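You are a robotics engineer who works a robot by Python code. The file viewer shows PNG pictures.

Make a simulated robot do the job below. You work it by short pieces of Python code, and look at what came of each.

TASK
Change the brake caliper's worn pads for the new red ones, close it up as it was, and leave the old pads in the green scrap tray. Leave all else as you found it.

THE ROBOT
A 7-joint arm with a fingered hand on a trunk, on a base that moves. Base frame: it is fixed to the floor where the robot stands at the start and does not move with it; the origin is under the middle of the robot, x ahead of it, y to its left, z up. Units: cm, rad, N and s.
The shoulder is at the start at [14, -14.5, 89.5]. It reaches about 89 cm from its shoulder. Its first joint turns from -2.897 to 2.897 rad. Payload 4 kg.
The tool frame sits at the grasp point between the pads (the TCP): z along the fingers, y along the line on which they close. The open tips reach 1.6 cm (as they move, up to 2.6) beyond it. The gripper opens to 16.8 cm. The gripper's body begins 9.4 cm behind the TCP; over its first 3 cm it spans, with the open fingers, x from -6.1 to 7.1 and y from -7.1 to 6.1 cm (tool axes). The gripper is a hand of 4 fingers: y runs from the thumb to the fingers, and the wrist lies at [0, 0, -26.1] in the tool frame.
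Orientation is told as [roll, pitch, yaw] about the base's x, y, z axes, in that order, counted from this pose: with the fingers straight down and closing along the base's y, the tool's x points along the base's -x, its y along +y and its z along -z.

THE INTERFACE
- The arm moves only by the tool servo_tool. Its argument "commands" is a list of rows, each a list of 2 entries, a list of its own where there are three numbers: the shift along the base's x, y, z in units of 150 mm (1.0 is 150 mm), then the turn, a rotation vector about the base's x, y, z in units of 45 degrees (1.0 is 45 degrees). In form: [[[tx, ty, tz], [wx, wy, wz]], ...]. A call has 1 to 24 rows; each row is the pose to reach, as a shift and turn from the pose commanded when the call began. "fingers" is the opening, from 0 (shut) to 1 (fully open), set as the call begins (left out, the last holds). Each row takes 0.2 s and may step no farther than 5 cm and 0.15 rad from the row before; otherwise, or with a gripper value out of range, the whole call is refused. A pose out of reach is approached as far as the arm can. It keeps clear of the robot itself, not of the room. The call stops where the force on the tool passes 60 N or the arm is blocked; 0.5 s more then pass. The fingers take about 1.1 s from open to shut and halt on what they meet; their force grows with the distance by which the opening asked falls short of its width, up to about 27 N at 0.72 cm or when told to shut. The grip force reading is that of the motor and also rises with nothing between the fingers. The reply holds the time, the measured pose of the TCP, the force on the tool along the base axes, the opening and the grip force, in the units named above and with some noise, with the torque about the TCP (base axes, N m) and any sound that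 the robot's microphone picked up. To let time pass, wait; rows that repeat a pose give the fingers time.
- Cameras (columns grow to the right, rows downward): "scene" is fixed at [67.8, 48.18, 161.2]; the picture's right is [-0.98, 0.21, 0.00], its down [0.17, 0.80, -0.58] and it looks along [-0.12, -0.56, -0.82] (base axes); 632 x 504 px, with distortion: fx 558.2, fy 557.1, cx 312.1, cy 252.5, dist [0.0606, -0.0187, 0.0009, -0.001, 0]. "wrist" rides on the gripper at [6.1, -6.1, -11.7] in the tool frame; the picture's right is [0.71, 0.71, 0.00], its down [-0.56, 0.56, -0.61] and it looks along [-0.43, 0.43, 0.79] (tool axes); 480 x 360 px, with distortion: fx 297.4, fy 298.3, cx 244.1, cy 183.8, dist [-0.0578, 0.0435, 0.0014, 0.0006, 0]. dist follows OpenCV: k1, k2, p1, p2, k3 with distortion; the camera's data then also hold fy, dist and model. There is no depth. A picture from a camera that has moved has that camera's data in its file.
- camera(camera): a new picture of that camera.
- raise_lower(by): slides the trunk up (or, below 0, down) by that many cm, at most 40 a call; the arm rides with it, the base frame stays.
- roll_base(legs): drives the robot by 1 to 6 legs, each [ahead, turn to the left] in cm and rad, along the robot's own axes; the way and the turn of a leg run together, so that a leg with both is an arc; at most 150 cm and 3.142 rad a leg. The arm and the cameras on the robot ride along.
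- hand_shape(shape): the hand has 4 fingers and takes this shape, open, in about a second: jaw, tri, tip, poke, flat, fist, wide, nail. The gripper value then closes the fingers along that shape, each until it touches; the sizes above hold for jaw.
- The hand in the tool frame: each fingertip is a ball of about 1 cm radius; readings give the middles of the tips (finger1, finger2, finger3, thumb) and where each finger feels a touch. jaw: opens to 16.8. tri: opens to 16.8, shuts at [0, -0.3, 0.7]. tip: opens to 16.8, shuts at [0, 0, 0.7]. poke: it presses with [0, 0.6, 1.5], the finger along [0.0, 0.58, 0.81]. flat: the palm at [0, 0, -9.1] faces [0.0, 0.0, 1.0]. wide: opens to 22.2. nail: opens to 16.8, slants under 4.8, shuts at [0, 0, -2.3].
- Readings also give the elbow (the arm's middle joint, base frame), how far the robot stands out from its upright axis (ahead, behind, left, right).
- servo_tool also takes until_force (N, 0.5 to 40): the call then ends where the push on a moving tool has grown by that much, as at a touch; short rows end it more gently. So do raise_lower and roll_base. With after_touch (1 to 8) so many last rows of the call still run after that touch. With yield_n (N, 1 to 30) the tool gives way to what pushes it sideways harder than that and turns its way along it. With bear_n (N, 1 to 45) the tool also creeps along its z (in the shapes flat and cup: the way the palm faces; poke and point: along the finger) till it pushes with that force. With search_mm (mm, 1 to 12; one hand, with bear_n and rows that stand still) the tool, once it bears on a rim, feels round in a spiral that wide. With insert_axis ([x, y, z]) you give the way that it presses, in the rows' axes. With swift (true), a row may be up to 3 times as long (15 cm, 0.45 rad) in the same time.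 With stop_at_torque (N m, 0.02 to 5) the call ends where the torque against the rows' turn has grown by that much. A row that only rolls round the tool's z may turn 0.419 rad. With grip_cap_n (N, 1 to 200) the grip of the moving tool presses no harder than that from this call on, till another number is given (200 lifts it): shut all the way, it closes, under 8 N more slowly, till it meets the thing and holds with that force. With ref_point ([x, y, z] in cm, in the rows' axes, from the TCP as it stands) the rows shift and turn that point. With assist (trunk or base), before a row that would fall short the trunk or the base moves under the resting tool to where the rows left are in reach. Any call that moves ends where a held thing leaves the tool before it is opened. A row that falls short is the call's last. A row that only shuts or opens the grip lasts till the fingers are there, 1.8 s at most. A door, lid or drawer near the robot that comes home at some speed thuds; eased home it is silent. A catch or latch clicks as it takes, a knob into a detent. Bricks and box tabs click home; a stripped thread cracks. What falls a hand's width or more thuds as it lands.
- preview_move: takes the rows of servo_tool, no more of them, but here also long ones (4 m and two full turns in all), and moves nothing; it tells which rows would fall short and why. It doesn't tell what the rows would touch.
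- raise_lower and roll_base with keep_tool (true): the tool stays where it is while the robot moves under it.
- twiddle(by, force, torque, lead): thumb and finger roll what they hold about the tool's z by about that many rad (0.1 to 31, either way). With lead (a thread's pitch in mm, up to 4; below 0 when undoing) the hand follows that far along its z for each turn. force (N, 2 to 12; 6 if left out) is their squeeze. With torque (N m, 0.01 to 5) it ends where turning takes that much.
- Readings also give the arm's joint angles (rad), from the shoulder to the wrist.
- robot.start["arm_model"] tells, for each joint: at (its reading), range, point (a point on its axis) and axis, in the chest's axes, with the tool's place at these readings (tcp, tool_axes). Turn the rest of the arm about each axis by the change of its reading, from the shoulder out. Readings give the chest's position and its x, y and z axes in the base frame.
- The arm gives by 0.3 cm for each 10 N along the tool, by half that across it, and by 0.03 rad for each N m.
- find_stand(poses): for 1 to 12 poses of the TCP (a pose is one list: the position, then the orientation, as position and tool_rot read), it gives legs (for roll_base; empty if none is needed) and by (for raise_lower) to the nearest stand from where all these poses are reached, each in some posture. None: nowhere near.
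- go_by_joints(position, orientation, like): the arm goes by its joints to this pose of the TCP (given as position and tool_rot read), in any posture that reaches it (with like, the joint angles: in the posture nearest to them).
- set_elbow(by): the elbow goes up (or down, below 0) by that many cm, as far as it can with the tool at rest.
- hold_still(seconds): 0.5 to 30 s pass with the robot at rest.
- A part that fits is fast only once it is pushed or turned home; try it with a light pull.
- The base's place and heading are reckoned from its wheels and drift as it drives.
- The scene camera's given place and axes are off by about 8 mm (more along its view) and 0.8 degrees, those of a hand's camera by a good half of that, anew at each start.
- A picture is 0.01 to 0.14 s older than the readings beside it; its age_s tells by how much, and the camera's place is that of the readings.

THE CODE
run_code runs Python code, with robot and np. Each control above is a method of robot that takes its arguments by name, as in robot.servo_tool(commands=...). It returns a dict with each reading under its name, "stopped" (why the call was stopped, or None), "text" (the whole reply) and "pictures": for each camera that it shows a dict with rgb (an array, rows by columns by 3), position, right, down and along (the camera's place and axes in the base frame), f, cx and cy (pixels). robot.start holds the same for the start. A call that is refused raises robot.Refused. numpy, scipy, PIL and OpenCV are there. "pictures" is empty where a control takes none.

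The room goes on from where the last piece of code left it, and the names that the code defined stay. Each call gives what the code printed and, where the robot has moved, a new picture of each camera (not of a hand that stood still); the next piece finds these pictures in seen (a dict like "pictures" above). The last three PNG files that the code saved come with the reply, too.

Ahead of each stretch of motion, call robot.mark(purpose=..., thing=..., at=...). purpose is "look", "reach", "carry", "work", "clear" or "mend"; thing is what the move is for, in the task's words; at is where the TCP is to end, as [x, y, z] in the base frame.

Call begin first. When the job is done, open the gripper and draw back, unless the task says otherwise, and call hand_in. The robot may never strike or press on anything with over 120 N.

Request:
begin()

```text
The code runs in /workdir/runs/start0.
clock: 0.0
position: [36.66, -6.04, 101.09]
tool_rot: [0.002, -0.001, -0.001]
contact_force: [0.2, 0.0, 0.5]
wrist_torque: [0.0, -0.01, 0.0]
grip_width: 16.79
grasp_force: 0.0
shape: jaw
fingertips: [[9.37, -0.01, 0.67], [-0.01, 9.24, 0.69], [-9.38, 0.02, 0.72], [-0.03, -9.33, 0.74]]
joint angles: [1.068, -1.299, -0.29, 1.864, -0.421, 1.567, -0.92]
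elbow: [10.22, -15.65, 123.4]
trunk travel left (down, up): [-45.8, 13.2]
robot x, y, heading: [-0.31, -0.24, 0.004]
stands out: [47.1, 25.5, 26.7, 26.7]
chest position: [0.1, -0.13, 97.52]
chest axes: [[1.0, 0.0, 0.0], [0.0, 1.0, 0.0], [0.0, 0.0, 1.0]]
at 0 s; pictures: scene, wrist
```

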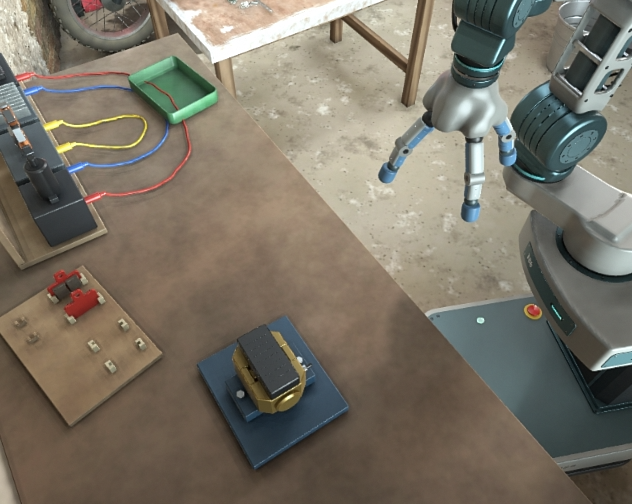

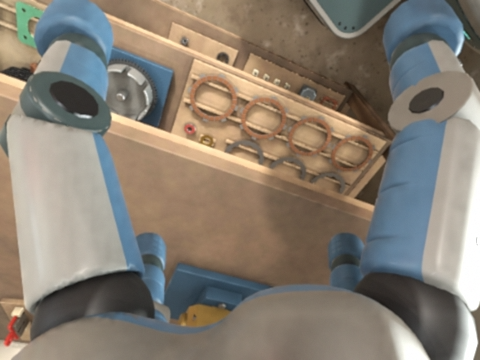

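```python
from PIL import Image
import cv2
s=robot.start
print({k:v for k,v in s.items() if k not in('pictures',)})
for k,p in s['pictures'].items():
    print(k,{a:b for a,b in p.items() if a!='rgb'})
def crop(p,box,sc,name):
    im=Image.fromarray(p['rgb']).crop(box)
    im=im.resize((im.width*sc,im.height*sc),Image.BICUBIC); im.save(name)
p=s['pictures']['scene']
crop(p,(185,300,360,480),6,'a.png')
crop(p,(0,250,175,435),6,'b.png')
crop(p,(0,30,260,270),4,'c.png')
```

```text
{'stopped': None, 'text': 'clock: 0.0\nposition: [36.66, -6.04, 101.09]\ntool_rot: [0.002, -0.001, -0.001]\ncontact_force: [0.2, 0.0, 0.5]\nwrist_torque: [0.0, -0.01, 0.0]\ngrip_width: 16.79\ngrasp_force: 0.0\nshape: jaw\nfingertips: [[9.37, -0.01, 0.67], [-0.01, 9.24, 0.69], [-9.38, 0.02, 0.72], [-0.03, -9.33, 0.74]]\njoint angles: [1.068, -1.299, -0.29, 1.864, -0.421, 1.567, -0.92]\nelbow: [10.22, -15.65, 123.4]\ntrunk travel left (down, up): [-45.8, 13.2]\nrobot x, y, heading: [-0.31, -0.24, 0.004]\nstands out: [47.1, 25.5, 26.7, 26.7]\nchest position: [0.1, -0.13, 97.52]\nchest axes: [[1.0, 0.0, 0.0], [0.0, 1.0, 0.0], [0.0, 0.0, 1.0]]', 'clock': 0.0, 'position': [36.66, -6.04, 101.09], 'tool_rot': [0.002, -0.001, -0.001], 'contact_force': [0.2, 0.0, 0.5], 'wrist_torque': [0.0, -0.01, 0.0], 'grip_width': 16.79, 'grasp_force': 0.0, 'shape': 'jaw', 'fingertips': [[9.37, -0.01, 0.67], [-0.01, 9.24, 0.69], [-9.38, 0.02, 0.72], [-0.03, -9.33, 0.74]], 'joint angles': [1.068, -1.299, -0.29, 1.864, -0.421, 1.567, -0.92], 'elbow': [10.22, -15.65, 123.4], 'trunk travel left (down, up)': [-45.8, 13.2], 'robot x, y, heading': [-0.31, -0.24, 0.004], 'stands out': [47.1, 25.5, 26.7, 26.7], 'chest position': [0.1, -0.13, 97.52], 'chest axes': [[1.0, 0.0, 0.0], [0.0, 1.0, 0.0], [0.0, 0.0, 1.0]], 'arm_model':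 {'at': [1.06797, -1.2987, -0.28972, 1.86384, -0.4201, 1.56765, -0.91996], 'range': [[-2.86234, 2.86234], [-2.35619, 2.35619], [-1.46608, 2.05949], [0.03491, 2.56563], [-1.46608, 1.46608], [-2.00713, 2.00713], [-3.00197, 3.00197]], 'point': [[6.0, 0.0, -15.97], [14.0, -14.54, -7.97], [14.0, -14.54, 0.01], [10.06, -15.47, 26.17], [30.66, -10.63, 29.69], [36.62, -6.09, 29.67], [36.61, -6.09, 22.67]], 'axis': [[0.0, 0.0, -1.0], [0.0, 0.0, -1.0], [-0.2286, 0.9735, 0.0], [-0.2286, 0.9735, 0.0], [-0.0031, -0.0007, -1.0], [-0.6059, 0.7956, 0.0013], [-0.0006, 0.0012, -1.0]], 'slides': [False, False, False, False, False, False, False], 'tcp': [36.6, -6.06, 3.59], 'tool_axes': [[-1.0, 0.0, 0.0006], [0.0, 1.0, 0.0012], [-0.0006, 0.0012, -1.0]]}}
scene {'position': array([ 67.8 ,  48.18, 161.2 ]), 'right': array([-0.9771,  0.2126,  0.    ]), 'down': array([ 0.1735,  0.7976, -0.5777]), 'along': array([-0.1228, -0.5645, -0.8163]), 'f': 558.2, 'cx': 312.1, 'cy': 252.5, 'fy': 557.1, 'dist': array([ 0.0606, -0.0187,  0.0009, -0.001 ,  0.    ]), 'model': 'radial', 'age_s': 0.112}
wrist {'position': array([ 30.48, -12.32, 112.68]), 'right': array([-0.7078,  0.7064,  0.0012]), 'down': array([0.5573, 0.5574, 0.6154]), 'along': array([ 0.4341,  0.4362, -0.7882]), 'f': 297.4, 'cx': 244.1, 'cy': 183.8, 'fy': 298.3, 'dist': array([-0.0578,  0.0435,  0.0014,  0.0006,  0.    ]), 'model': 'radial', 'age_s': 0.082}
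at 0 s; pictures: a.png, b.png, c.png
```

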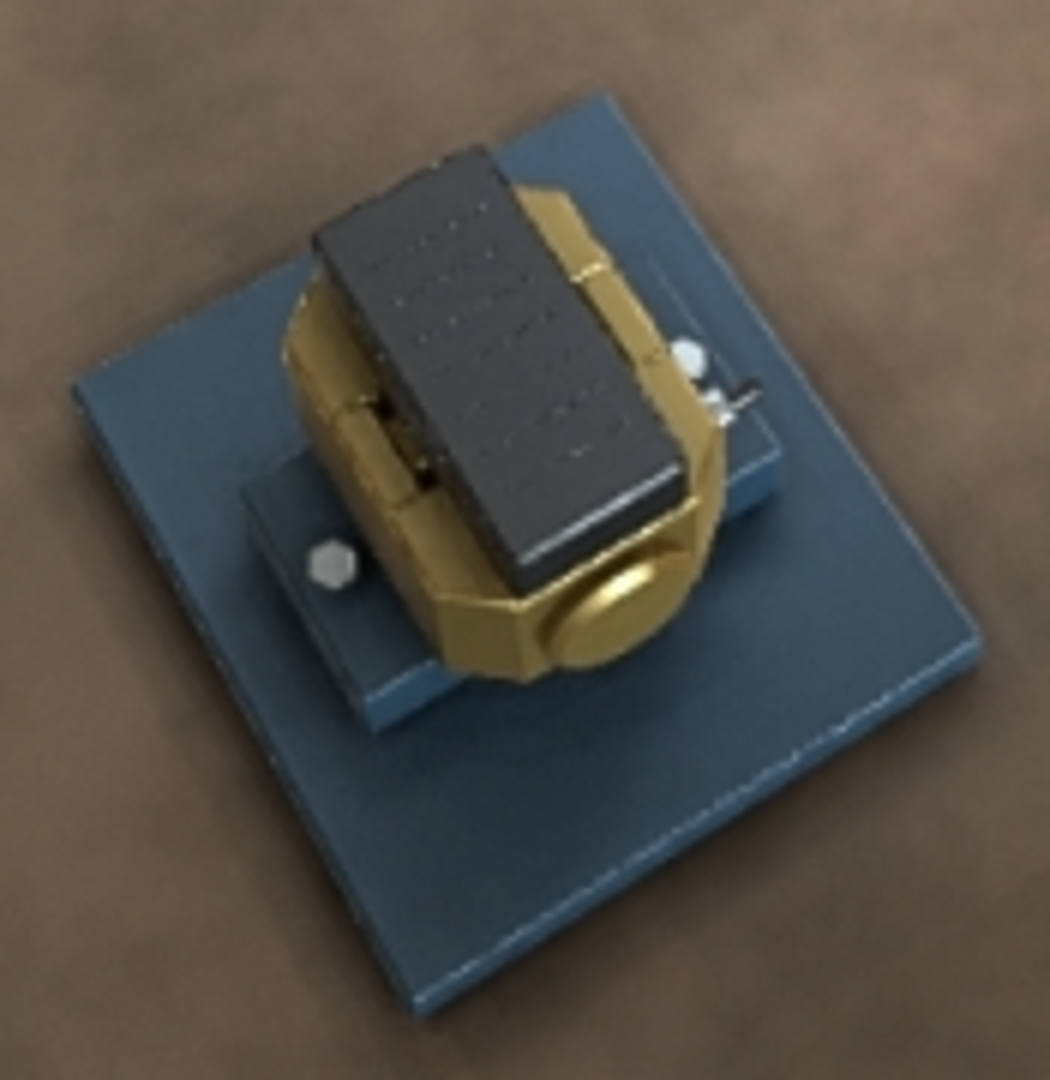

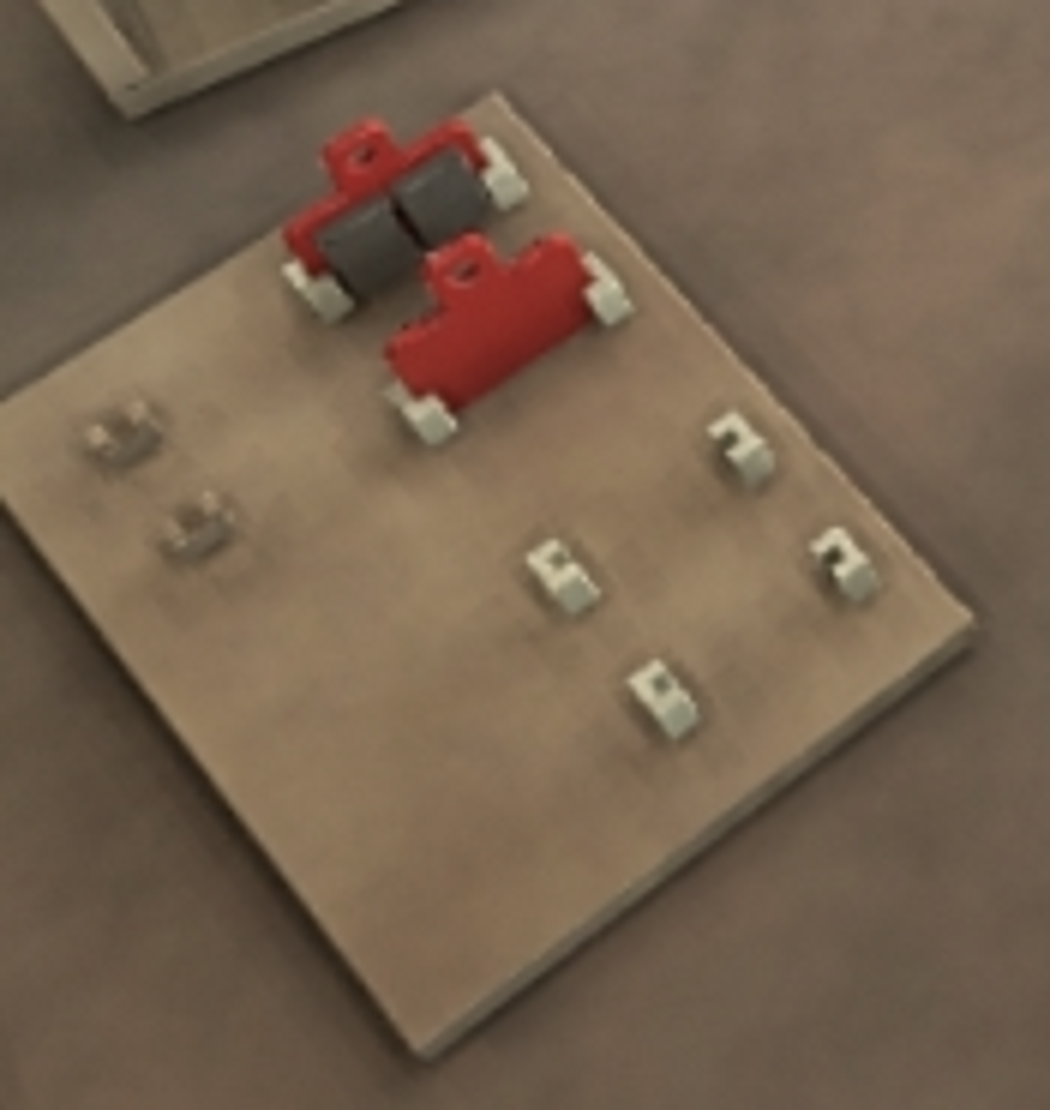

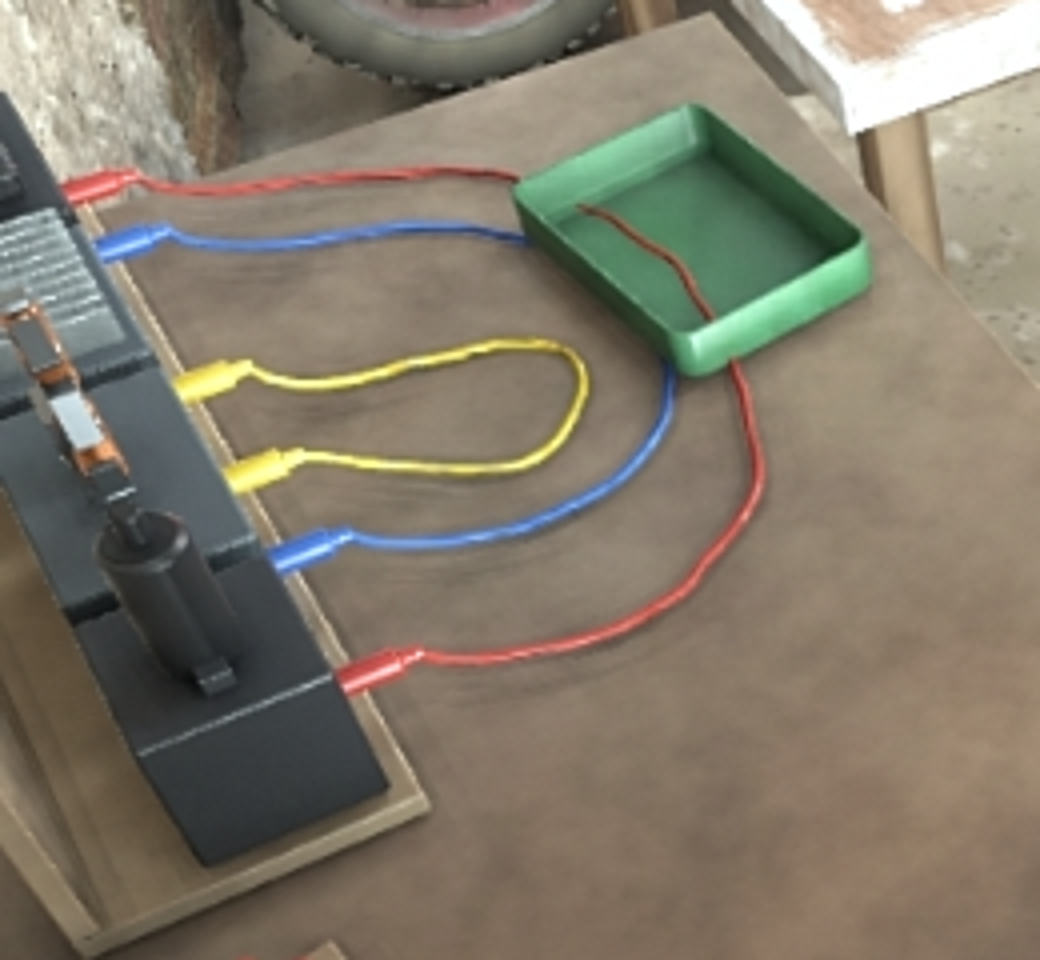

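```python
from scipy.spatial.transform import Rotation as Rot
def avgpic(cam,n=8):
    ps=[robot.camera(camera=cam)['pictures'][cam] for _ in range(n)]
    p=dict(ps[-1]); p['rgb']=np.clip(np.mean([q['rgb'].astype(float) for q in ps],0)+.5,0,255).astype(np.uint8)
    for k in('position','right','down','along'): p[k]=np.mean([q[k] for q in ps],0)
    return p
def Kd(p): return np.array([[p['f'],0,p['cx']],[0,p['fy'],p['cy']],[0,0,1.]]),np.array(p['dist'],float)
def ray(p,u,v):
    K,d=Kd(p); x,y=cv2.undistortPoints(np.array([[[u,v]]],float),K,d)[0,0]
    r=x*np.array(p['right'])+y*np.array(p['down'])+np.array(p['along']); return np.array(p['position'],float),r/np.linalg.norm(r)
def onz(p,u,v,z):
    o,r=ray(p,u,v); return o+r*(z-o[2])/r[2]
def proj(p,X):
    X=np.atleast_2d(np.array(X,float))-p['position']; c=np.stack([X@p['right'],X@p['down'],X@p['along']],1)
    K,d=Kd(p); return cv2.projectPoints(c,np.zeros(3),np.zeros(3),K,d)[0][:,0]
def tri(obs):
    A=np.zeros((3,3));b=np.zeros(3);rs=[]
    for p,u,v in obs:
        o,r=ray(p,u,v);M=np.eye(3)-np.outer(r,r);A+=M;b+=M@o;rs.append((o,M))
    X=np.linalg.solve(A,b); return X,[float(np.linalg.norm(M@(X-o))) for o,M in rs]
from PIL import ImageDraw
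def crop(p,box,sc,name,pts=None,grid=10,gamma=1.0):
    a=p['rgb']
    if gamma!=1: a=(255*(a/255.)**gamma).astype(np.uint8)
    im=Image.fromarray(a).crop(box)
    im=im.resize((im.width*sc,im.height*sc),Image.LANCZOS); d=ImageDraw.Draw(im)
    if grid:
        for u in range((box[0]//grid+1)*grid,box[2],grid):
            x=(u-box[0]+.5)*sc; d.line([(x,0),(x,8)],fill='yellow'); d.text((x+2,8),str(u),fill='yellow')
        for v in range((box[1]//grid+1)*grid,box[3],grid):
            y=(v-box[1]+.5)*sc; d.line([(0,y),(8,y)],fill='yellow'); d.text((10,y-5),str(v),fill='yellow')
    if pts is not None:
        for u,v in pts:
            x=(u-box[0]+.5)*sc;y=(v-box[1]+.5)*sc; d.line([(x-5,y),(x+5,y)],fill='magenta'); d.line([(x,y-5),(x,y+5)],fill='magenta')
    im.save(name)
np.set_printoptions(precision=3,suppress=True)
S0=avgpic('scene',12); W0=avgpic('wrist',8)
crop(S0,(220,315,325,425),10,'a.png',gamma=.7)
crop(W0,(0,200,320,360),4,'b.png',grid=20)
crop(S0,(0,255,120,365),9,'c.png')
```

```text
at 0 s; pictures: a.png, b.png, c.png
```

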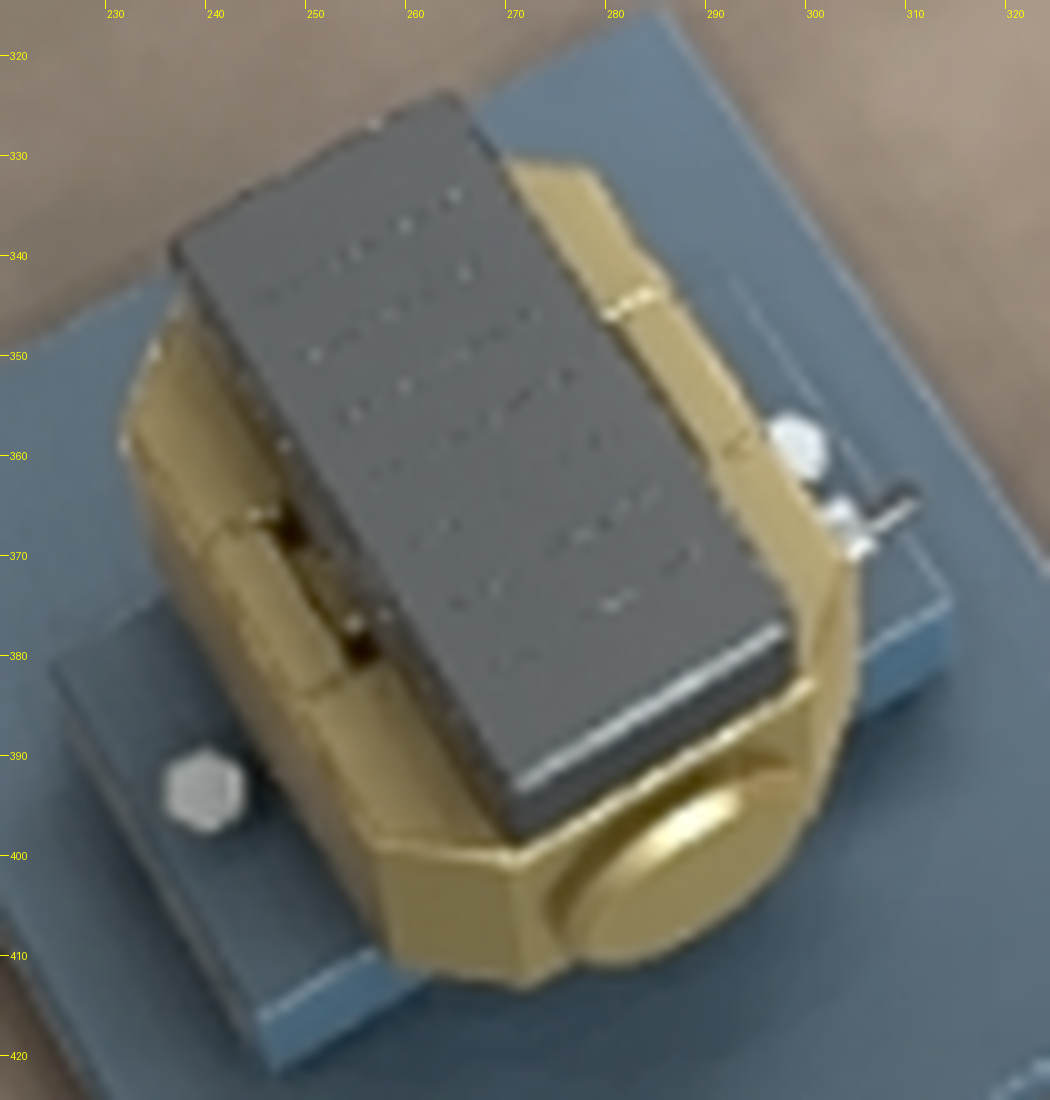

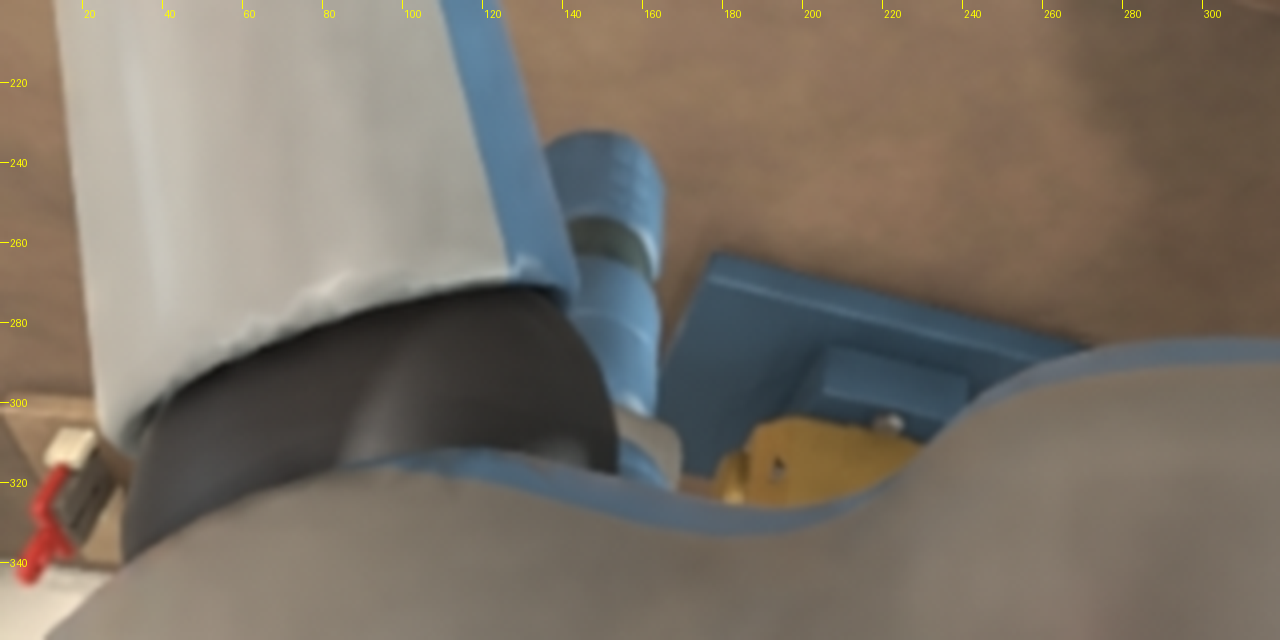

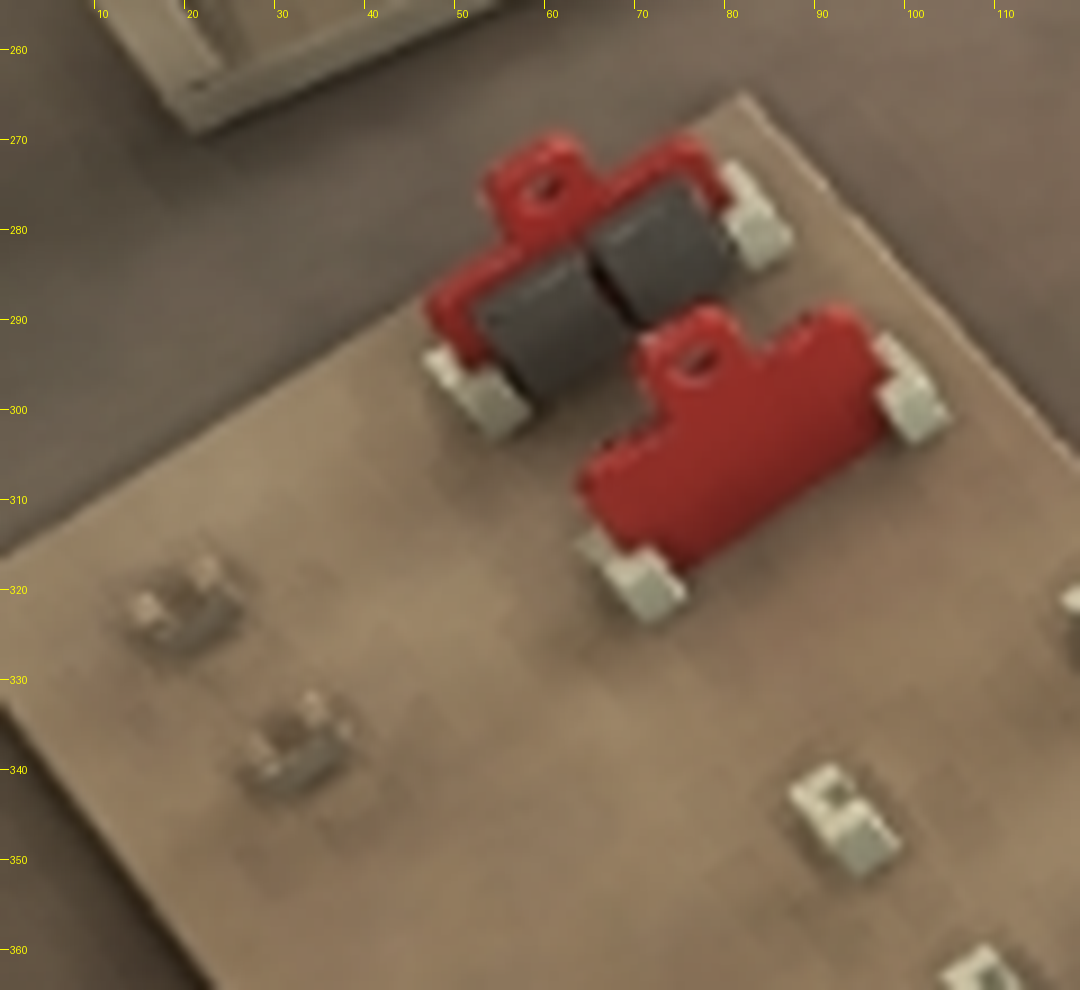

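```python
print(tri([(S0,285,315.3),(W0,177,268.5)]))
print(tri([(S0,299.5,359),(W0,222,305.5)]))
print(tri([(S0,314.5,375),(W0,241,303)]))
print(tri([(S0,58,271),(W0,7,343)]))
print(tri([(S0,82,275),(W0,18,315)]))
for z in (74,76,78):
    print(z,[onz(S0,*q,z) for q in [(285,315.3),(348.5,407),(255,467.5),(197.5,364.5)]])
```

```text
(array([63.129,  6.674, 86.017]), [0.1534620233575827, 0.15346202335756232])
(array([62.599, 15.34 , 88.544]), [0.15891360110910407, 0.15891360110909383])
(array([60.982, 17.802, 87.786]), [0.15206328891298446, 0.15206328891299198])
(array([94.644, -4.638, 90.732]), [0.5731672466946419, 0.5731672466946286])
(array([92.399, -5.779, 87.242]), [0.537329099659435, 0.5373290996594456])
74 [array([62.269,  0.192, 74.   ]), array([55.429, 18.626, 74.   ]), array([71.357, 24.524, 74.   ]), array([78.214,  6.208, 74.   ])]
76 [array([62.396,  1.293, 76.   ]), array([55.713, 19.304, 76.   ]), array([71.275, 25.067, 76.   ]), array([77.976,  7.17 , 76.   ])]
78 [array([62.523,  2.394, 78.   ]), array([55.997, 19.981, 78.   ]), array([71.194, 25.609, 78.   ]), array([77.737,  8.133, 78.   ])]
at 0 s; pictures: none, as the robot has not moved
```

```python
z=86
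P=[onz(S0,*q,z) for q in [(285,315.3),(348.5,407),(255,467.5),(197.5,364.5)]]
for i in range(4):
    d=P[(i+1)%4]-P[i]; print(P[i],np.linalg.norm(d),np.degrees(np.arctan2(d[1],d[0])))
for z in (92,93,94):
    P=[onz(S0,*q,z) for q in [(264.5,323.3),(298,377),(271,393.3),(236.5,338.7)]]
    print(z,np.mean(P,0))
    for i in range(4):
        d=P[(i+1)%4]-P[i]; print(P[i],np.linalg.norm(d),np.degrees(np.arctan2(d[1],d[0])))
def ortho(p,x0,x1,y0,y1,z,res,name):
    xs=np.arange(x1,x0,-res);ys=np.arange(y1,y0,-res)
    X,Y=np.meshgrid(xs,ys,indexing='ij')
    uv=proj(p,np.stack([X.ravel(),Y.ravel(),np.full(X.size,z)],1)).reshape(*X.shape,2).astype(np.float32)
    im=Image.fromarray(cv2.remap(p['rgb'],uv[...,0],uv[...,1],cv2.INTER_CUBIC)); d=ImageDraw.Draw(im)
    for x in range(int(x0)//5*5,int(x1),5): d.text((0,(x1-x)/res),'_'+str(x),fill='yellow')
    for y in range(int(y0)//5*5,int(y1),5): d.text(((y1-y)/res,0),'|'+str(y),fill='yellow')
    im.save(name)
ortho(S0,30,115,-60,45,85,0.1,'a.png')
print('tray',[onz(S0,*q,88) for q in [(173,56),(216.5,90),(172,114),(128.5,77)]])
print('table edge',onz(S0,177,33.5,85),onz(S0,425,316,85),onz(S0,585,503,85))
```

```text
[63.03   6.796 86.   ] 16.95562986852824 110.35697219352578
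[57.132 22.693 86.   ] 14.647268502313816 20.321924507973332
[70.867 27.78  86.   ] 16.866935987919195 -69.47453737366061
[76.781 11.984 86.   ] 14.697083188463344 -159.331902582476
92 [66.913 15.825 92.   ]
[66.427 10.73  92.   ] 9.224464428124273 108.9363558850805
[63.434 19.455 92.   ] 4.0720402898624934 20.36202040880313
[67.251 20.872 92.   ] 9.23433305384028 -69.13944169650351
[70.54  12.243 92.   ] 4.38191028062968 -159.79978339014832
93 [66.926 16.292 93.   ]
[66.447 11.271 93.   ] 9.091162919047337 108.93635588508045
[63.497 19.87  93.   ] 4.013195777003204 20.362020408803154
[67.259 21.267 93.   ] 9.100888934565134 -69.13944169650343
[70.5   12.762 93.   ] 4.3185878777304225 -159.7997833901483
94 [66.939 16.76  94.   ]
[66.467 11.812 94.   ] 8.957861409970404 108.93635588508054
[63.56  20.285 94.   ] 3.954351264143934 20.362020408803073
[67.267 21.661 94.   ] 8.967444815289983 -69.13944169650351
[70.461 13.282 94.   ] 4.255265474831137 -159.79978339014824
tray [array([ 74.64 , -58.488,  88.   ]), array([ 67.017, -45.677,  88.   ]), array([ 76.245, -40.315,  88.   ]), array([ 83.979, -53.299,  88.   ])]
table edge [ 73.379 -70.998  85.   ] [41.864 10.94  85.   ] [31.181 40.196 85.   ]
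at 0 s; pictures: a.png
```

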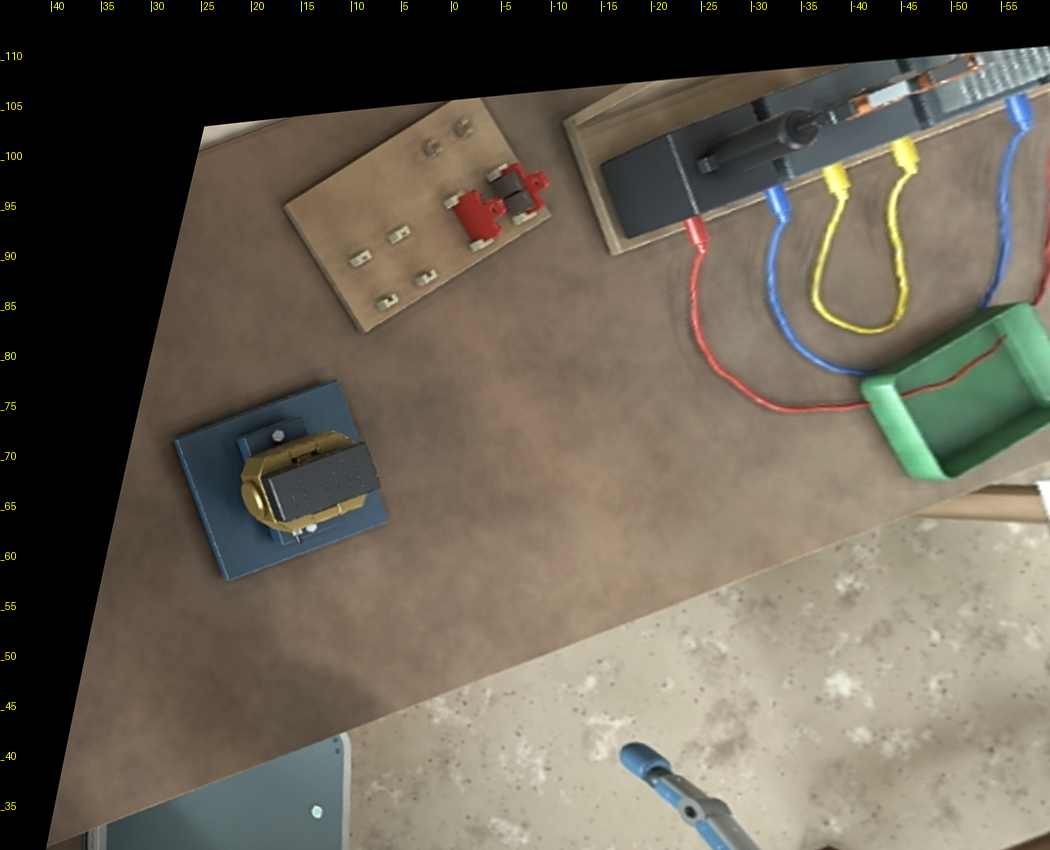

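```python
poses=[[67,17.3,94,0,0,-1.215],[67,17.3,92,0,0,0.356],[94,-3,90,0,0,0.55],[94,-3,100,0,0,0.55],[101,0,88,0,0,-1.0],[75,-50,92,0,0,0]]
for sel in ([0,1],[0,1,2,3],[0,1,2,3,4],[0,1,2,3,5],[0,1,2,3,4,5]):
    try:
        r=robot.find_stand(poses=[poses[i] for i in sel]); print(sel,r['text'])
    except Exception as e: print(e)
crop(S0,(400,0,632,504),3,'a.png',grid=20)
crop(W0,(0,0,480,360),3,'b.png',grid=20)
```

```text
[0, 1] legs: [[0.0, 0.785], [10.61, 0.0], [0.0, -0.524]]
by: 10.0
[0, 1, 2, 3] legs: None
by: None
[0, 1, 2, 3, 4] legs: None
by: None
[0, 1, 2, 3, 5] legs: None
by: None
[0, 1, 2, 3, 4, 5] legs: None
by: None
at 0 s; pictures: scene, wrist, a.png, b.png
```

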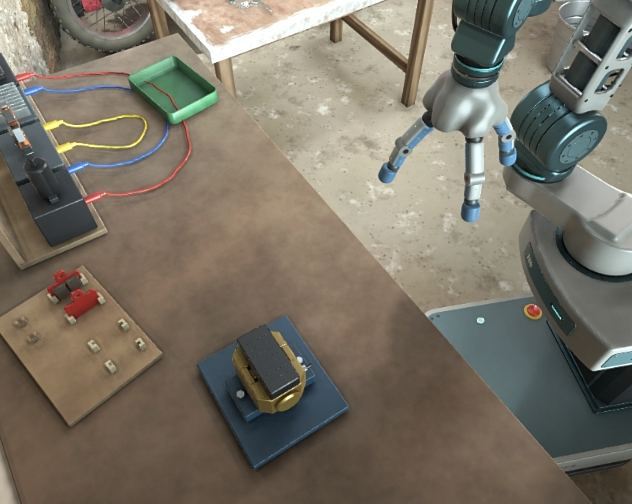

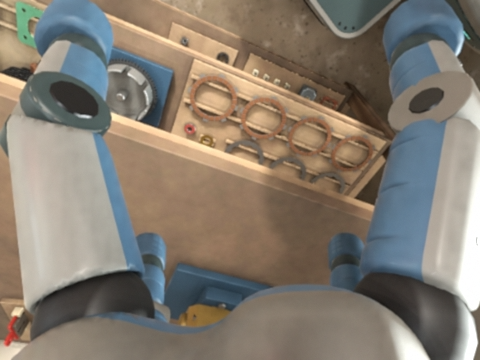

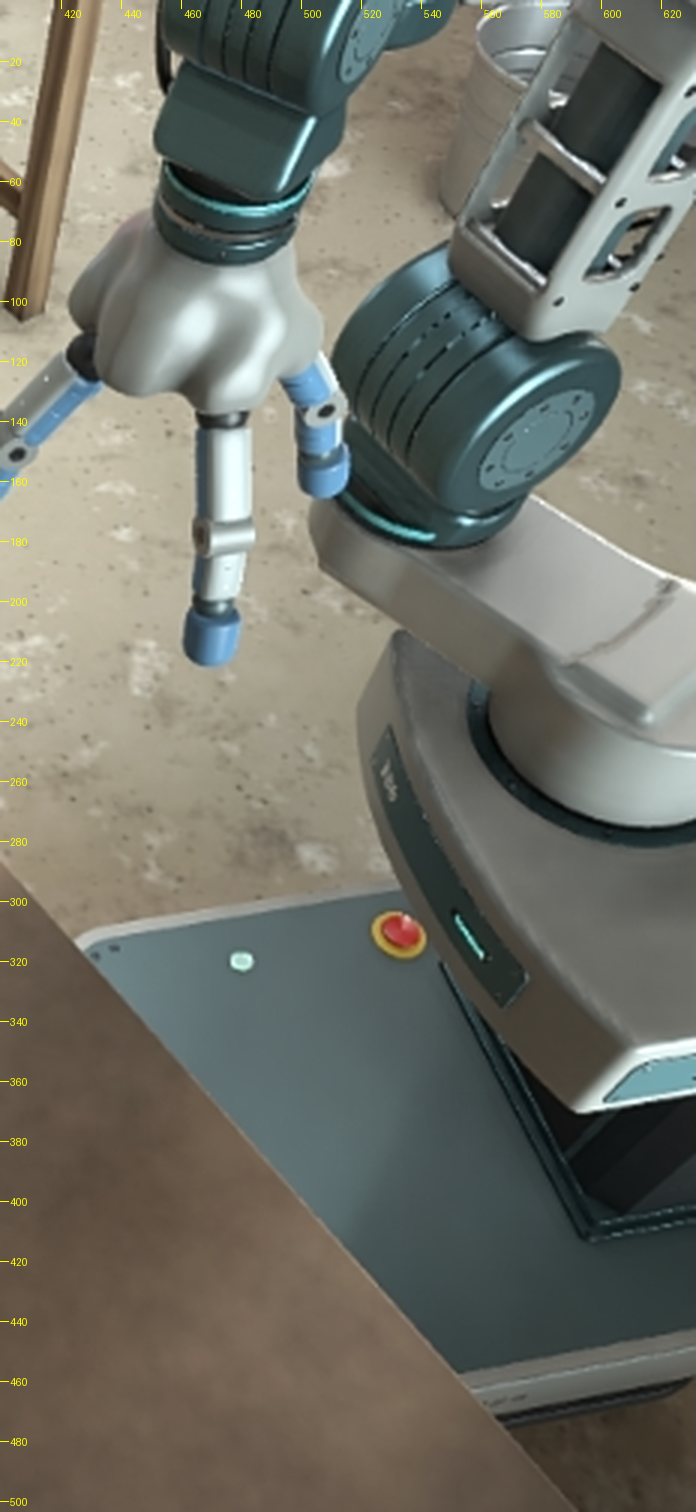

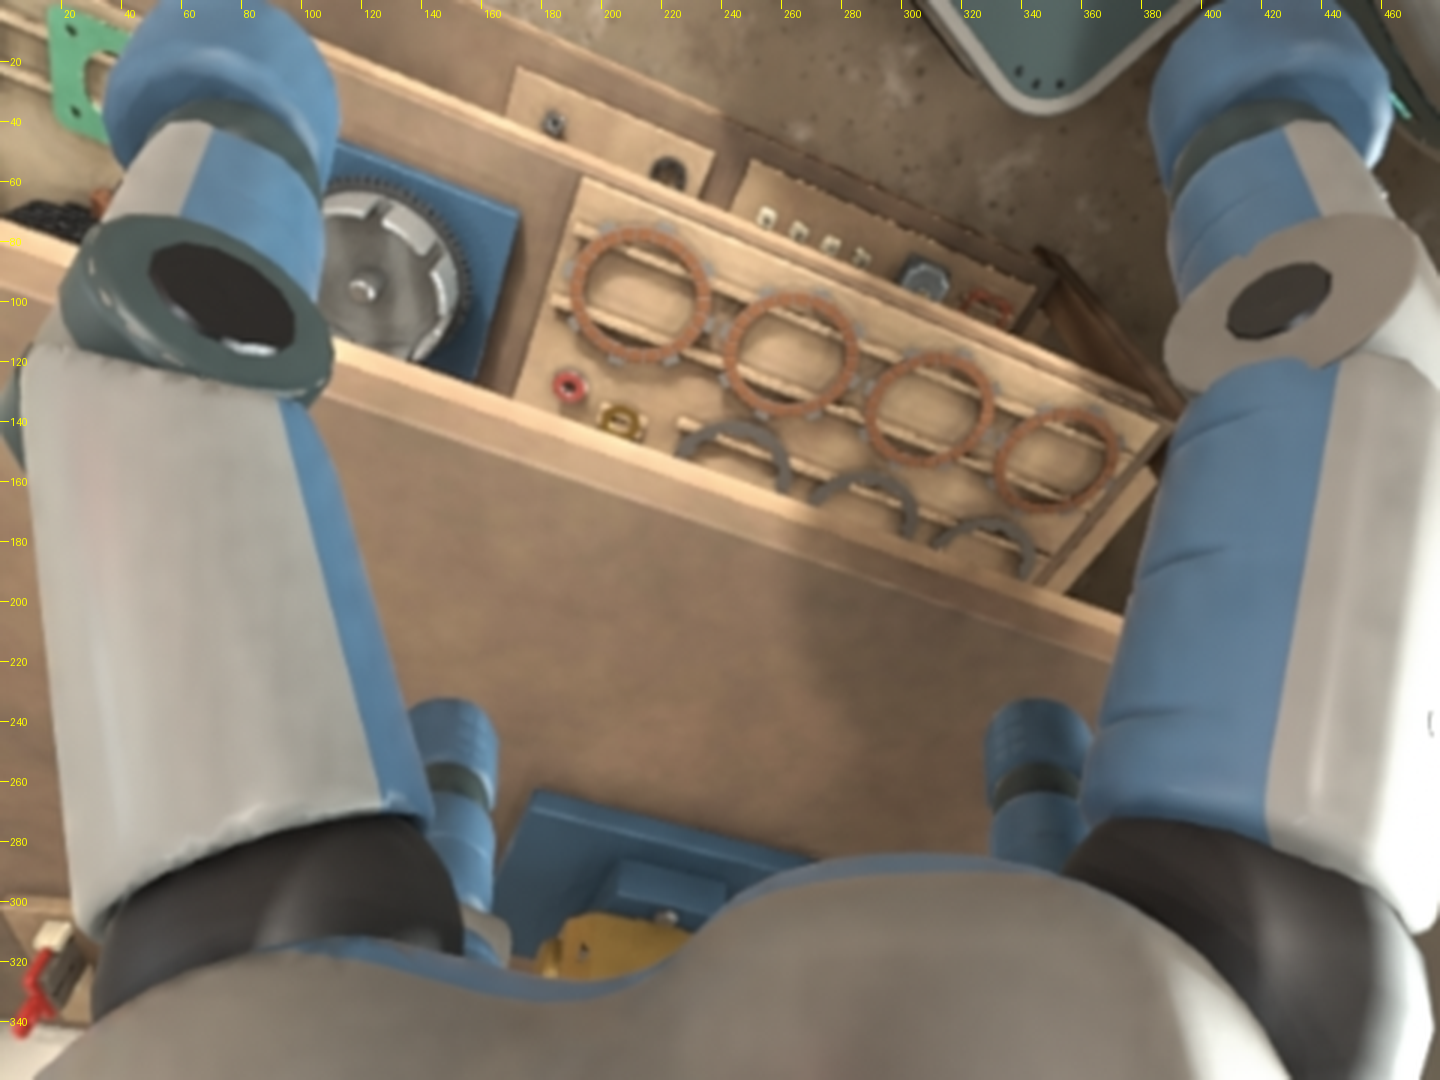

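```python
print('base corner',tri([(S0,426,315),(W0,347,37)]))
th=np.radians(20.7); n=np.array([np.cos(th),np.sin(th),0]); t=np.array([-np.sin(th),np.cos(th),0])
def nt(X): return np.array([X@n,X@t,X[2]])
print('edge scene',[nt(onz(S0,*q,85)) for q in [(177,33.5),(425,316),(585,503)]])
print('edge wrist top',[nt(onz(W0,*q,85)) for q in [(105,137),(370,220)]])
def onn(p,u,v,nn):
    o,r=ray(p,u,v); return nt(o+r*(nn-o@n)/(r@n))
for nn in (43,45,48):
    print(nn,'edge lower',[onn(W0,*q,nn) for q in [(110,113),(373,206)]])
    print(nn,'shelf1',[onn(W0,*q,nn) for q in [(112,20),(385,137)]])
    print(nn,'shelf2',[onn(W0,*q,nn) for q in [(138,0),(343,84)]])
    print(nn,'leg',[onn(W0,*q,nn) for q in [(347,82),(360,88),(390,135)]])
AM=robot.start['arm_model']
def fk(q):
    R=np.eye(3);p=np.zeros(3);pts=[]
    for i in range(7):
        a=np.array(AM['axis'][i]);a=a/np.linalg.norm(a);c=np.array(AM['point'][i]);Ri=Rot.from_rotvec(a*(q[i]-AM['at'][i])).as_matrix()
        pts.append(R@c+p)
        p=R@(c-Ri@c)+p;R=R@Ri
    return R@np.array(AM['tcp'])+p,R@np.array(AM['tool_axes']).T,np.array(pts)
print(fk([0,0,0,0.1,0,0,0]))
```

```text
base corner (array([30.946,  2.921, 67.149]), [4.562287220676378, 4.5622872206763745])
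edge scene [array([ 43.546, -92.352,  85.   ]), array([43.028, -4.565, 85.   ]), array([43.377, 26.58 , 85.   ])]
edge wrist top [array([ 44.175, -29.44 ,  85.   ]), array([42.491,  4.243, 85.   ])]
43 edge lower [array([ 43.   , -30.158,  82.012]), array([43.   ,  7.122, 80.458])]
43 shelf1 [array([ 43.  , -40.96,  50.59]), array([43.   , 26.236, 45.48 ])]
43 shelf2 [array([ 43.   , -42.874,  26.823]), array([43.   , 25.383,  7.356])]
43 leg [array([43.   , 29.588,  0.142]), array([43.   , 36.233, -1.09 ]), array([43.   , 29.808, 41.692])]
45 edge lower [array([ 45.   , -30.992,  78.757]), array([45.   , 10.245, 77.038])]
45 shelf1 [array([ 45.   , -42.941,  43.999]), array([45.   , 31.388, 38.347])]
45 shelf2 [array([ 45.   , -45.058,  17.71 ]), array([45.   , 30.444, -3.824])]
45 leg [array([ 45.   ,  35.096, -11.803]), array([ 45.   ,  42.446, -13.166]), array([45.   , 35.339, 34.158])]
48 edge lower [array([ 48.   , -32.244,  73.874]), array([48.   , 14.929, 71.908])]
48 shelf1 [array([ 48.   , -45.912,  34.114]), array([48.   , 39.115, 27.648])]
48 shelf2 [array([ 48.   , -48.334,   4.04 ]), array([ 48.   ,  38.036, -20.593])]
48 leg [array([ 48.   ,  43.357, -29.72 ]), array([ 48.   ,  51.765, -31.279]), array([48.   , 43.635, 22.855])]
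(array([28.076,  0.001, 81.043]), array([[ 0.   , -0.995,  0.1  ],
       [ 1.   ,  0.   ,  0.   ],
       [-0.   ,  0.1  ,  0.995]]), array([[  6.   ,   0.   , -15.97 ],
       [ 22.596,   0.003,  -7.97 ],
       [ 22.596,   0.003,   0.01 ],
       [ 26.189,  -0.002,  26.236],
       [ 24.728,   0.001,  47.638],
       [ 25.474,   0.002,  55.093],
       [ 26.181,   0.   ,  62.057]]))
at 0 s; pictures: none, as the robot has not moved
```

```python
for z in (15,20,25,30):
    print(z,'wrist',[onz(W0,*q,z)[:2] for q in [(310,3),(330,28),(347,37),(365,30),(398,5)]])
    print(z,'scene',[onz(S0,*q,z)[:2] for q in [(426,313),(435,308),(530,296),(562,470),(630,455)]])
def sim(legs,x=-0.31,y=-0.24,h=0.004,hw=26.7,hl=25.5):
    m=0
    for a,b in legs:
        for i in range(100):
            x+=a/100*np.cos(h+b/200);y+=a/100*np.sin(h+b/200);h+=b/100
            ph=h-th; m=max(m,np.array([x,y,0])@n+hl*abs(np.cos(ph))+hw*abs(np.sin(ph)))
    return nt(np.array([x,y,0])),np.degrees(h),m
print(sim([[0,-1.21],[14,0],[22,1.567]]))
print(sim([[0,-1.21],[18,0],[15.7,1.567],[4,0]]))
print(sim([[0,-1.3],[19,0],[16,1.657],[5,0]]))
```

```text
15 wrist [array([24.635,  8.664]), array([24.358, 18.096]), array([22.11 , 23.804]), array([17.14 , 25.954]), array([ 6.916, 26.889])]
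15 scene [array([ 17.416, -24.171]), array([ 14.236, -25.229]), array([-15.034, -23.228]), array([-0.712, 24.877]), array([-18.916,  24.888])]
20 wrist [array([24.934,  7.59 ]), array([24.672, 16.539]), array([22.539, 21.955]), array([17.823, 23.995]), array([ 8.122, 24.882])]
20 scene [array([ 19.139, -21.697]), array([ 16.068, -22.718]), array([-12.201, -20.786]), array([ 1.631, 25.674]), array([-15.951,  25.685])]
25 wrist [array([25.233,  6.516]), array([24.985, 14.982]), array([22.967, 20.106]), array([18.506, 22.036]), array([ 9.329, 22.875])]
25 scene [array([ 20.862, -19.222]), array([ 17.899, -20.207]), array([ -9.368, -18.344]), array([ 3.975, 26.471]), array([-12.985,  26.481])]
30 wrist [array([25.532,  5.442]), array([25.298, 13.425]), array([23.395, 18.257]), array([19.189, 20.077]), array([10.535, 20.868])]
30 scene [array([ 22.586, -16.748]), array([ 19.731, -17.697]), array([ -6.535, -15.902]), array([ 6.318, 27.268]), array([-10.019,  27.278])]
(array([ 13.71 , -28.105,   0.   ]), np.float64(20.683776404222723), np.float64(42.18331365608189))
(array([ 13.705, -28.1  ,   0.   ]), np.float64(20.683776404222723), np.float64(40.17884850993843))
(array([ 12.601, -29.536,   0.   ]), np.float64(20.683776404222705), np.float64(38.27466282148021))
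at 0 s; pictures: none, as the robot has not moved
```

```python
robot.mark(purpose="reach",thing="brake caliper's cover",at=[67,17.3,104])
r=robot.raise_lower(by=13); print(r['stopped'],r['position'])
r=robot.roll_base(legs=[[0,-1.21],[14,0],[22,1.567]]); print(r['text'])
```

```text
None [36.64, -6.09, 113.98]
clock: 10.1
position: [60.37, -11.47, 114.13]
tool_rot: [0.002, 0.001, 0.38]
contact_force: [0.3, 0.6, 0.7]
wrist_torque: [0.02, 0.03, 0.02]
grip_width: 16.79
grasp_force: 0.0
shape: jaw
fingertips: [[9.37, -0.01, 0.67], [-0.01, 9.24, 0.69], [-9.38, 0.02, 0.72], [-0.03, -9.33, 0.74]]
joint angles: [1.07, -1.3, -0.286, 1.859, -0.431, 1.569, -0.909]
elbow: [39.52, -30.05, 136.67]
trunk travel left (down, up): [-58.8, 0.2]
robot x, y, heading: [24.19, -19.54, 0.377]
stands out: [47.1, 26.0, 26.7, 26.7]
chest position: [24.11, -19.58, 110.45]
chest axes: [[0.9294, 0.3691, -0.0003], [-0.3691, 0.9294, 0.0], [0.0003, 0.0001, 1.0]]
cut short: leg 3
at 10 s; pictures: scene, wrist
```

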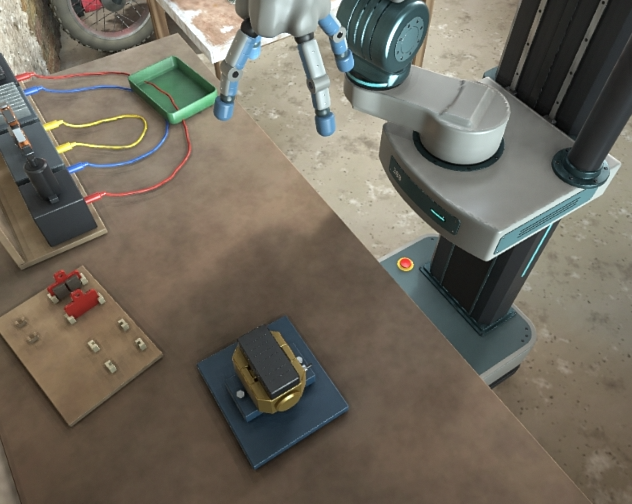

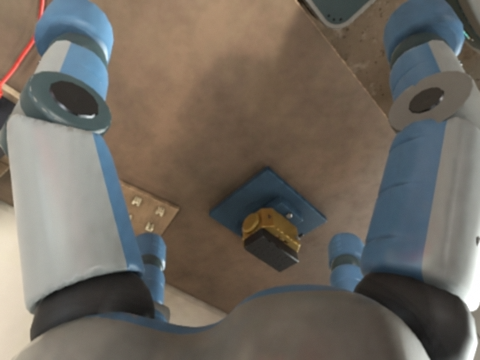

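```python
print(r['stopped'],[ (k,v) for k,v in r.items() if k not in robot.start])
S1=avgpic('scene',8); W1=avgpic('wrist',8)
crop(W1,(195,155,340,285),8,'a.png',gamma=.7)
crop(W1,(260,0,420,160),6,'b.png',gamma=.7)
print({a:b for a,b in W1.items() if a!='rgb'})
```

```text
None [('cut short', 'leg 3')]
{'position': array([ 56.96, -19.48, 125.77]), 'right': array([-0.919,  0.395,  0.001]), 'down': array([0.312, 0.724, 0.615]), 'along': array([ 0.242,  0.565, -0.789]), 'f': 297.4, 'cx': 244.1, 'cy': 183.8, 'fy': 298.3, 'dist': array([-0.058,  0.043,  0.001,  0.001,  0.   ]), 'model': 'radial', 'age_s': 0.081}
at 10 s; pictures: a.png, b.png
```

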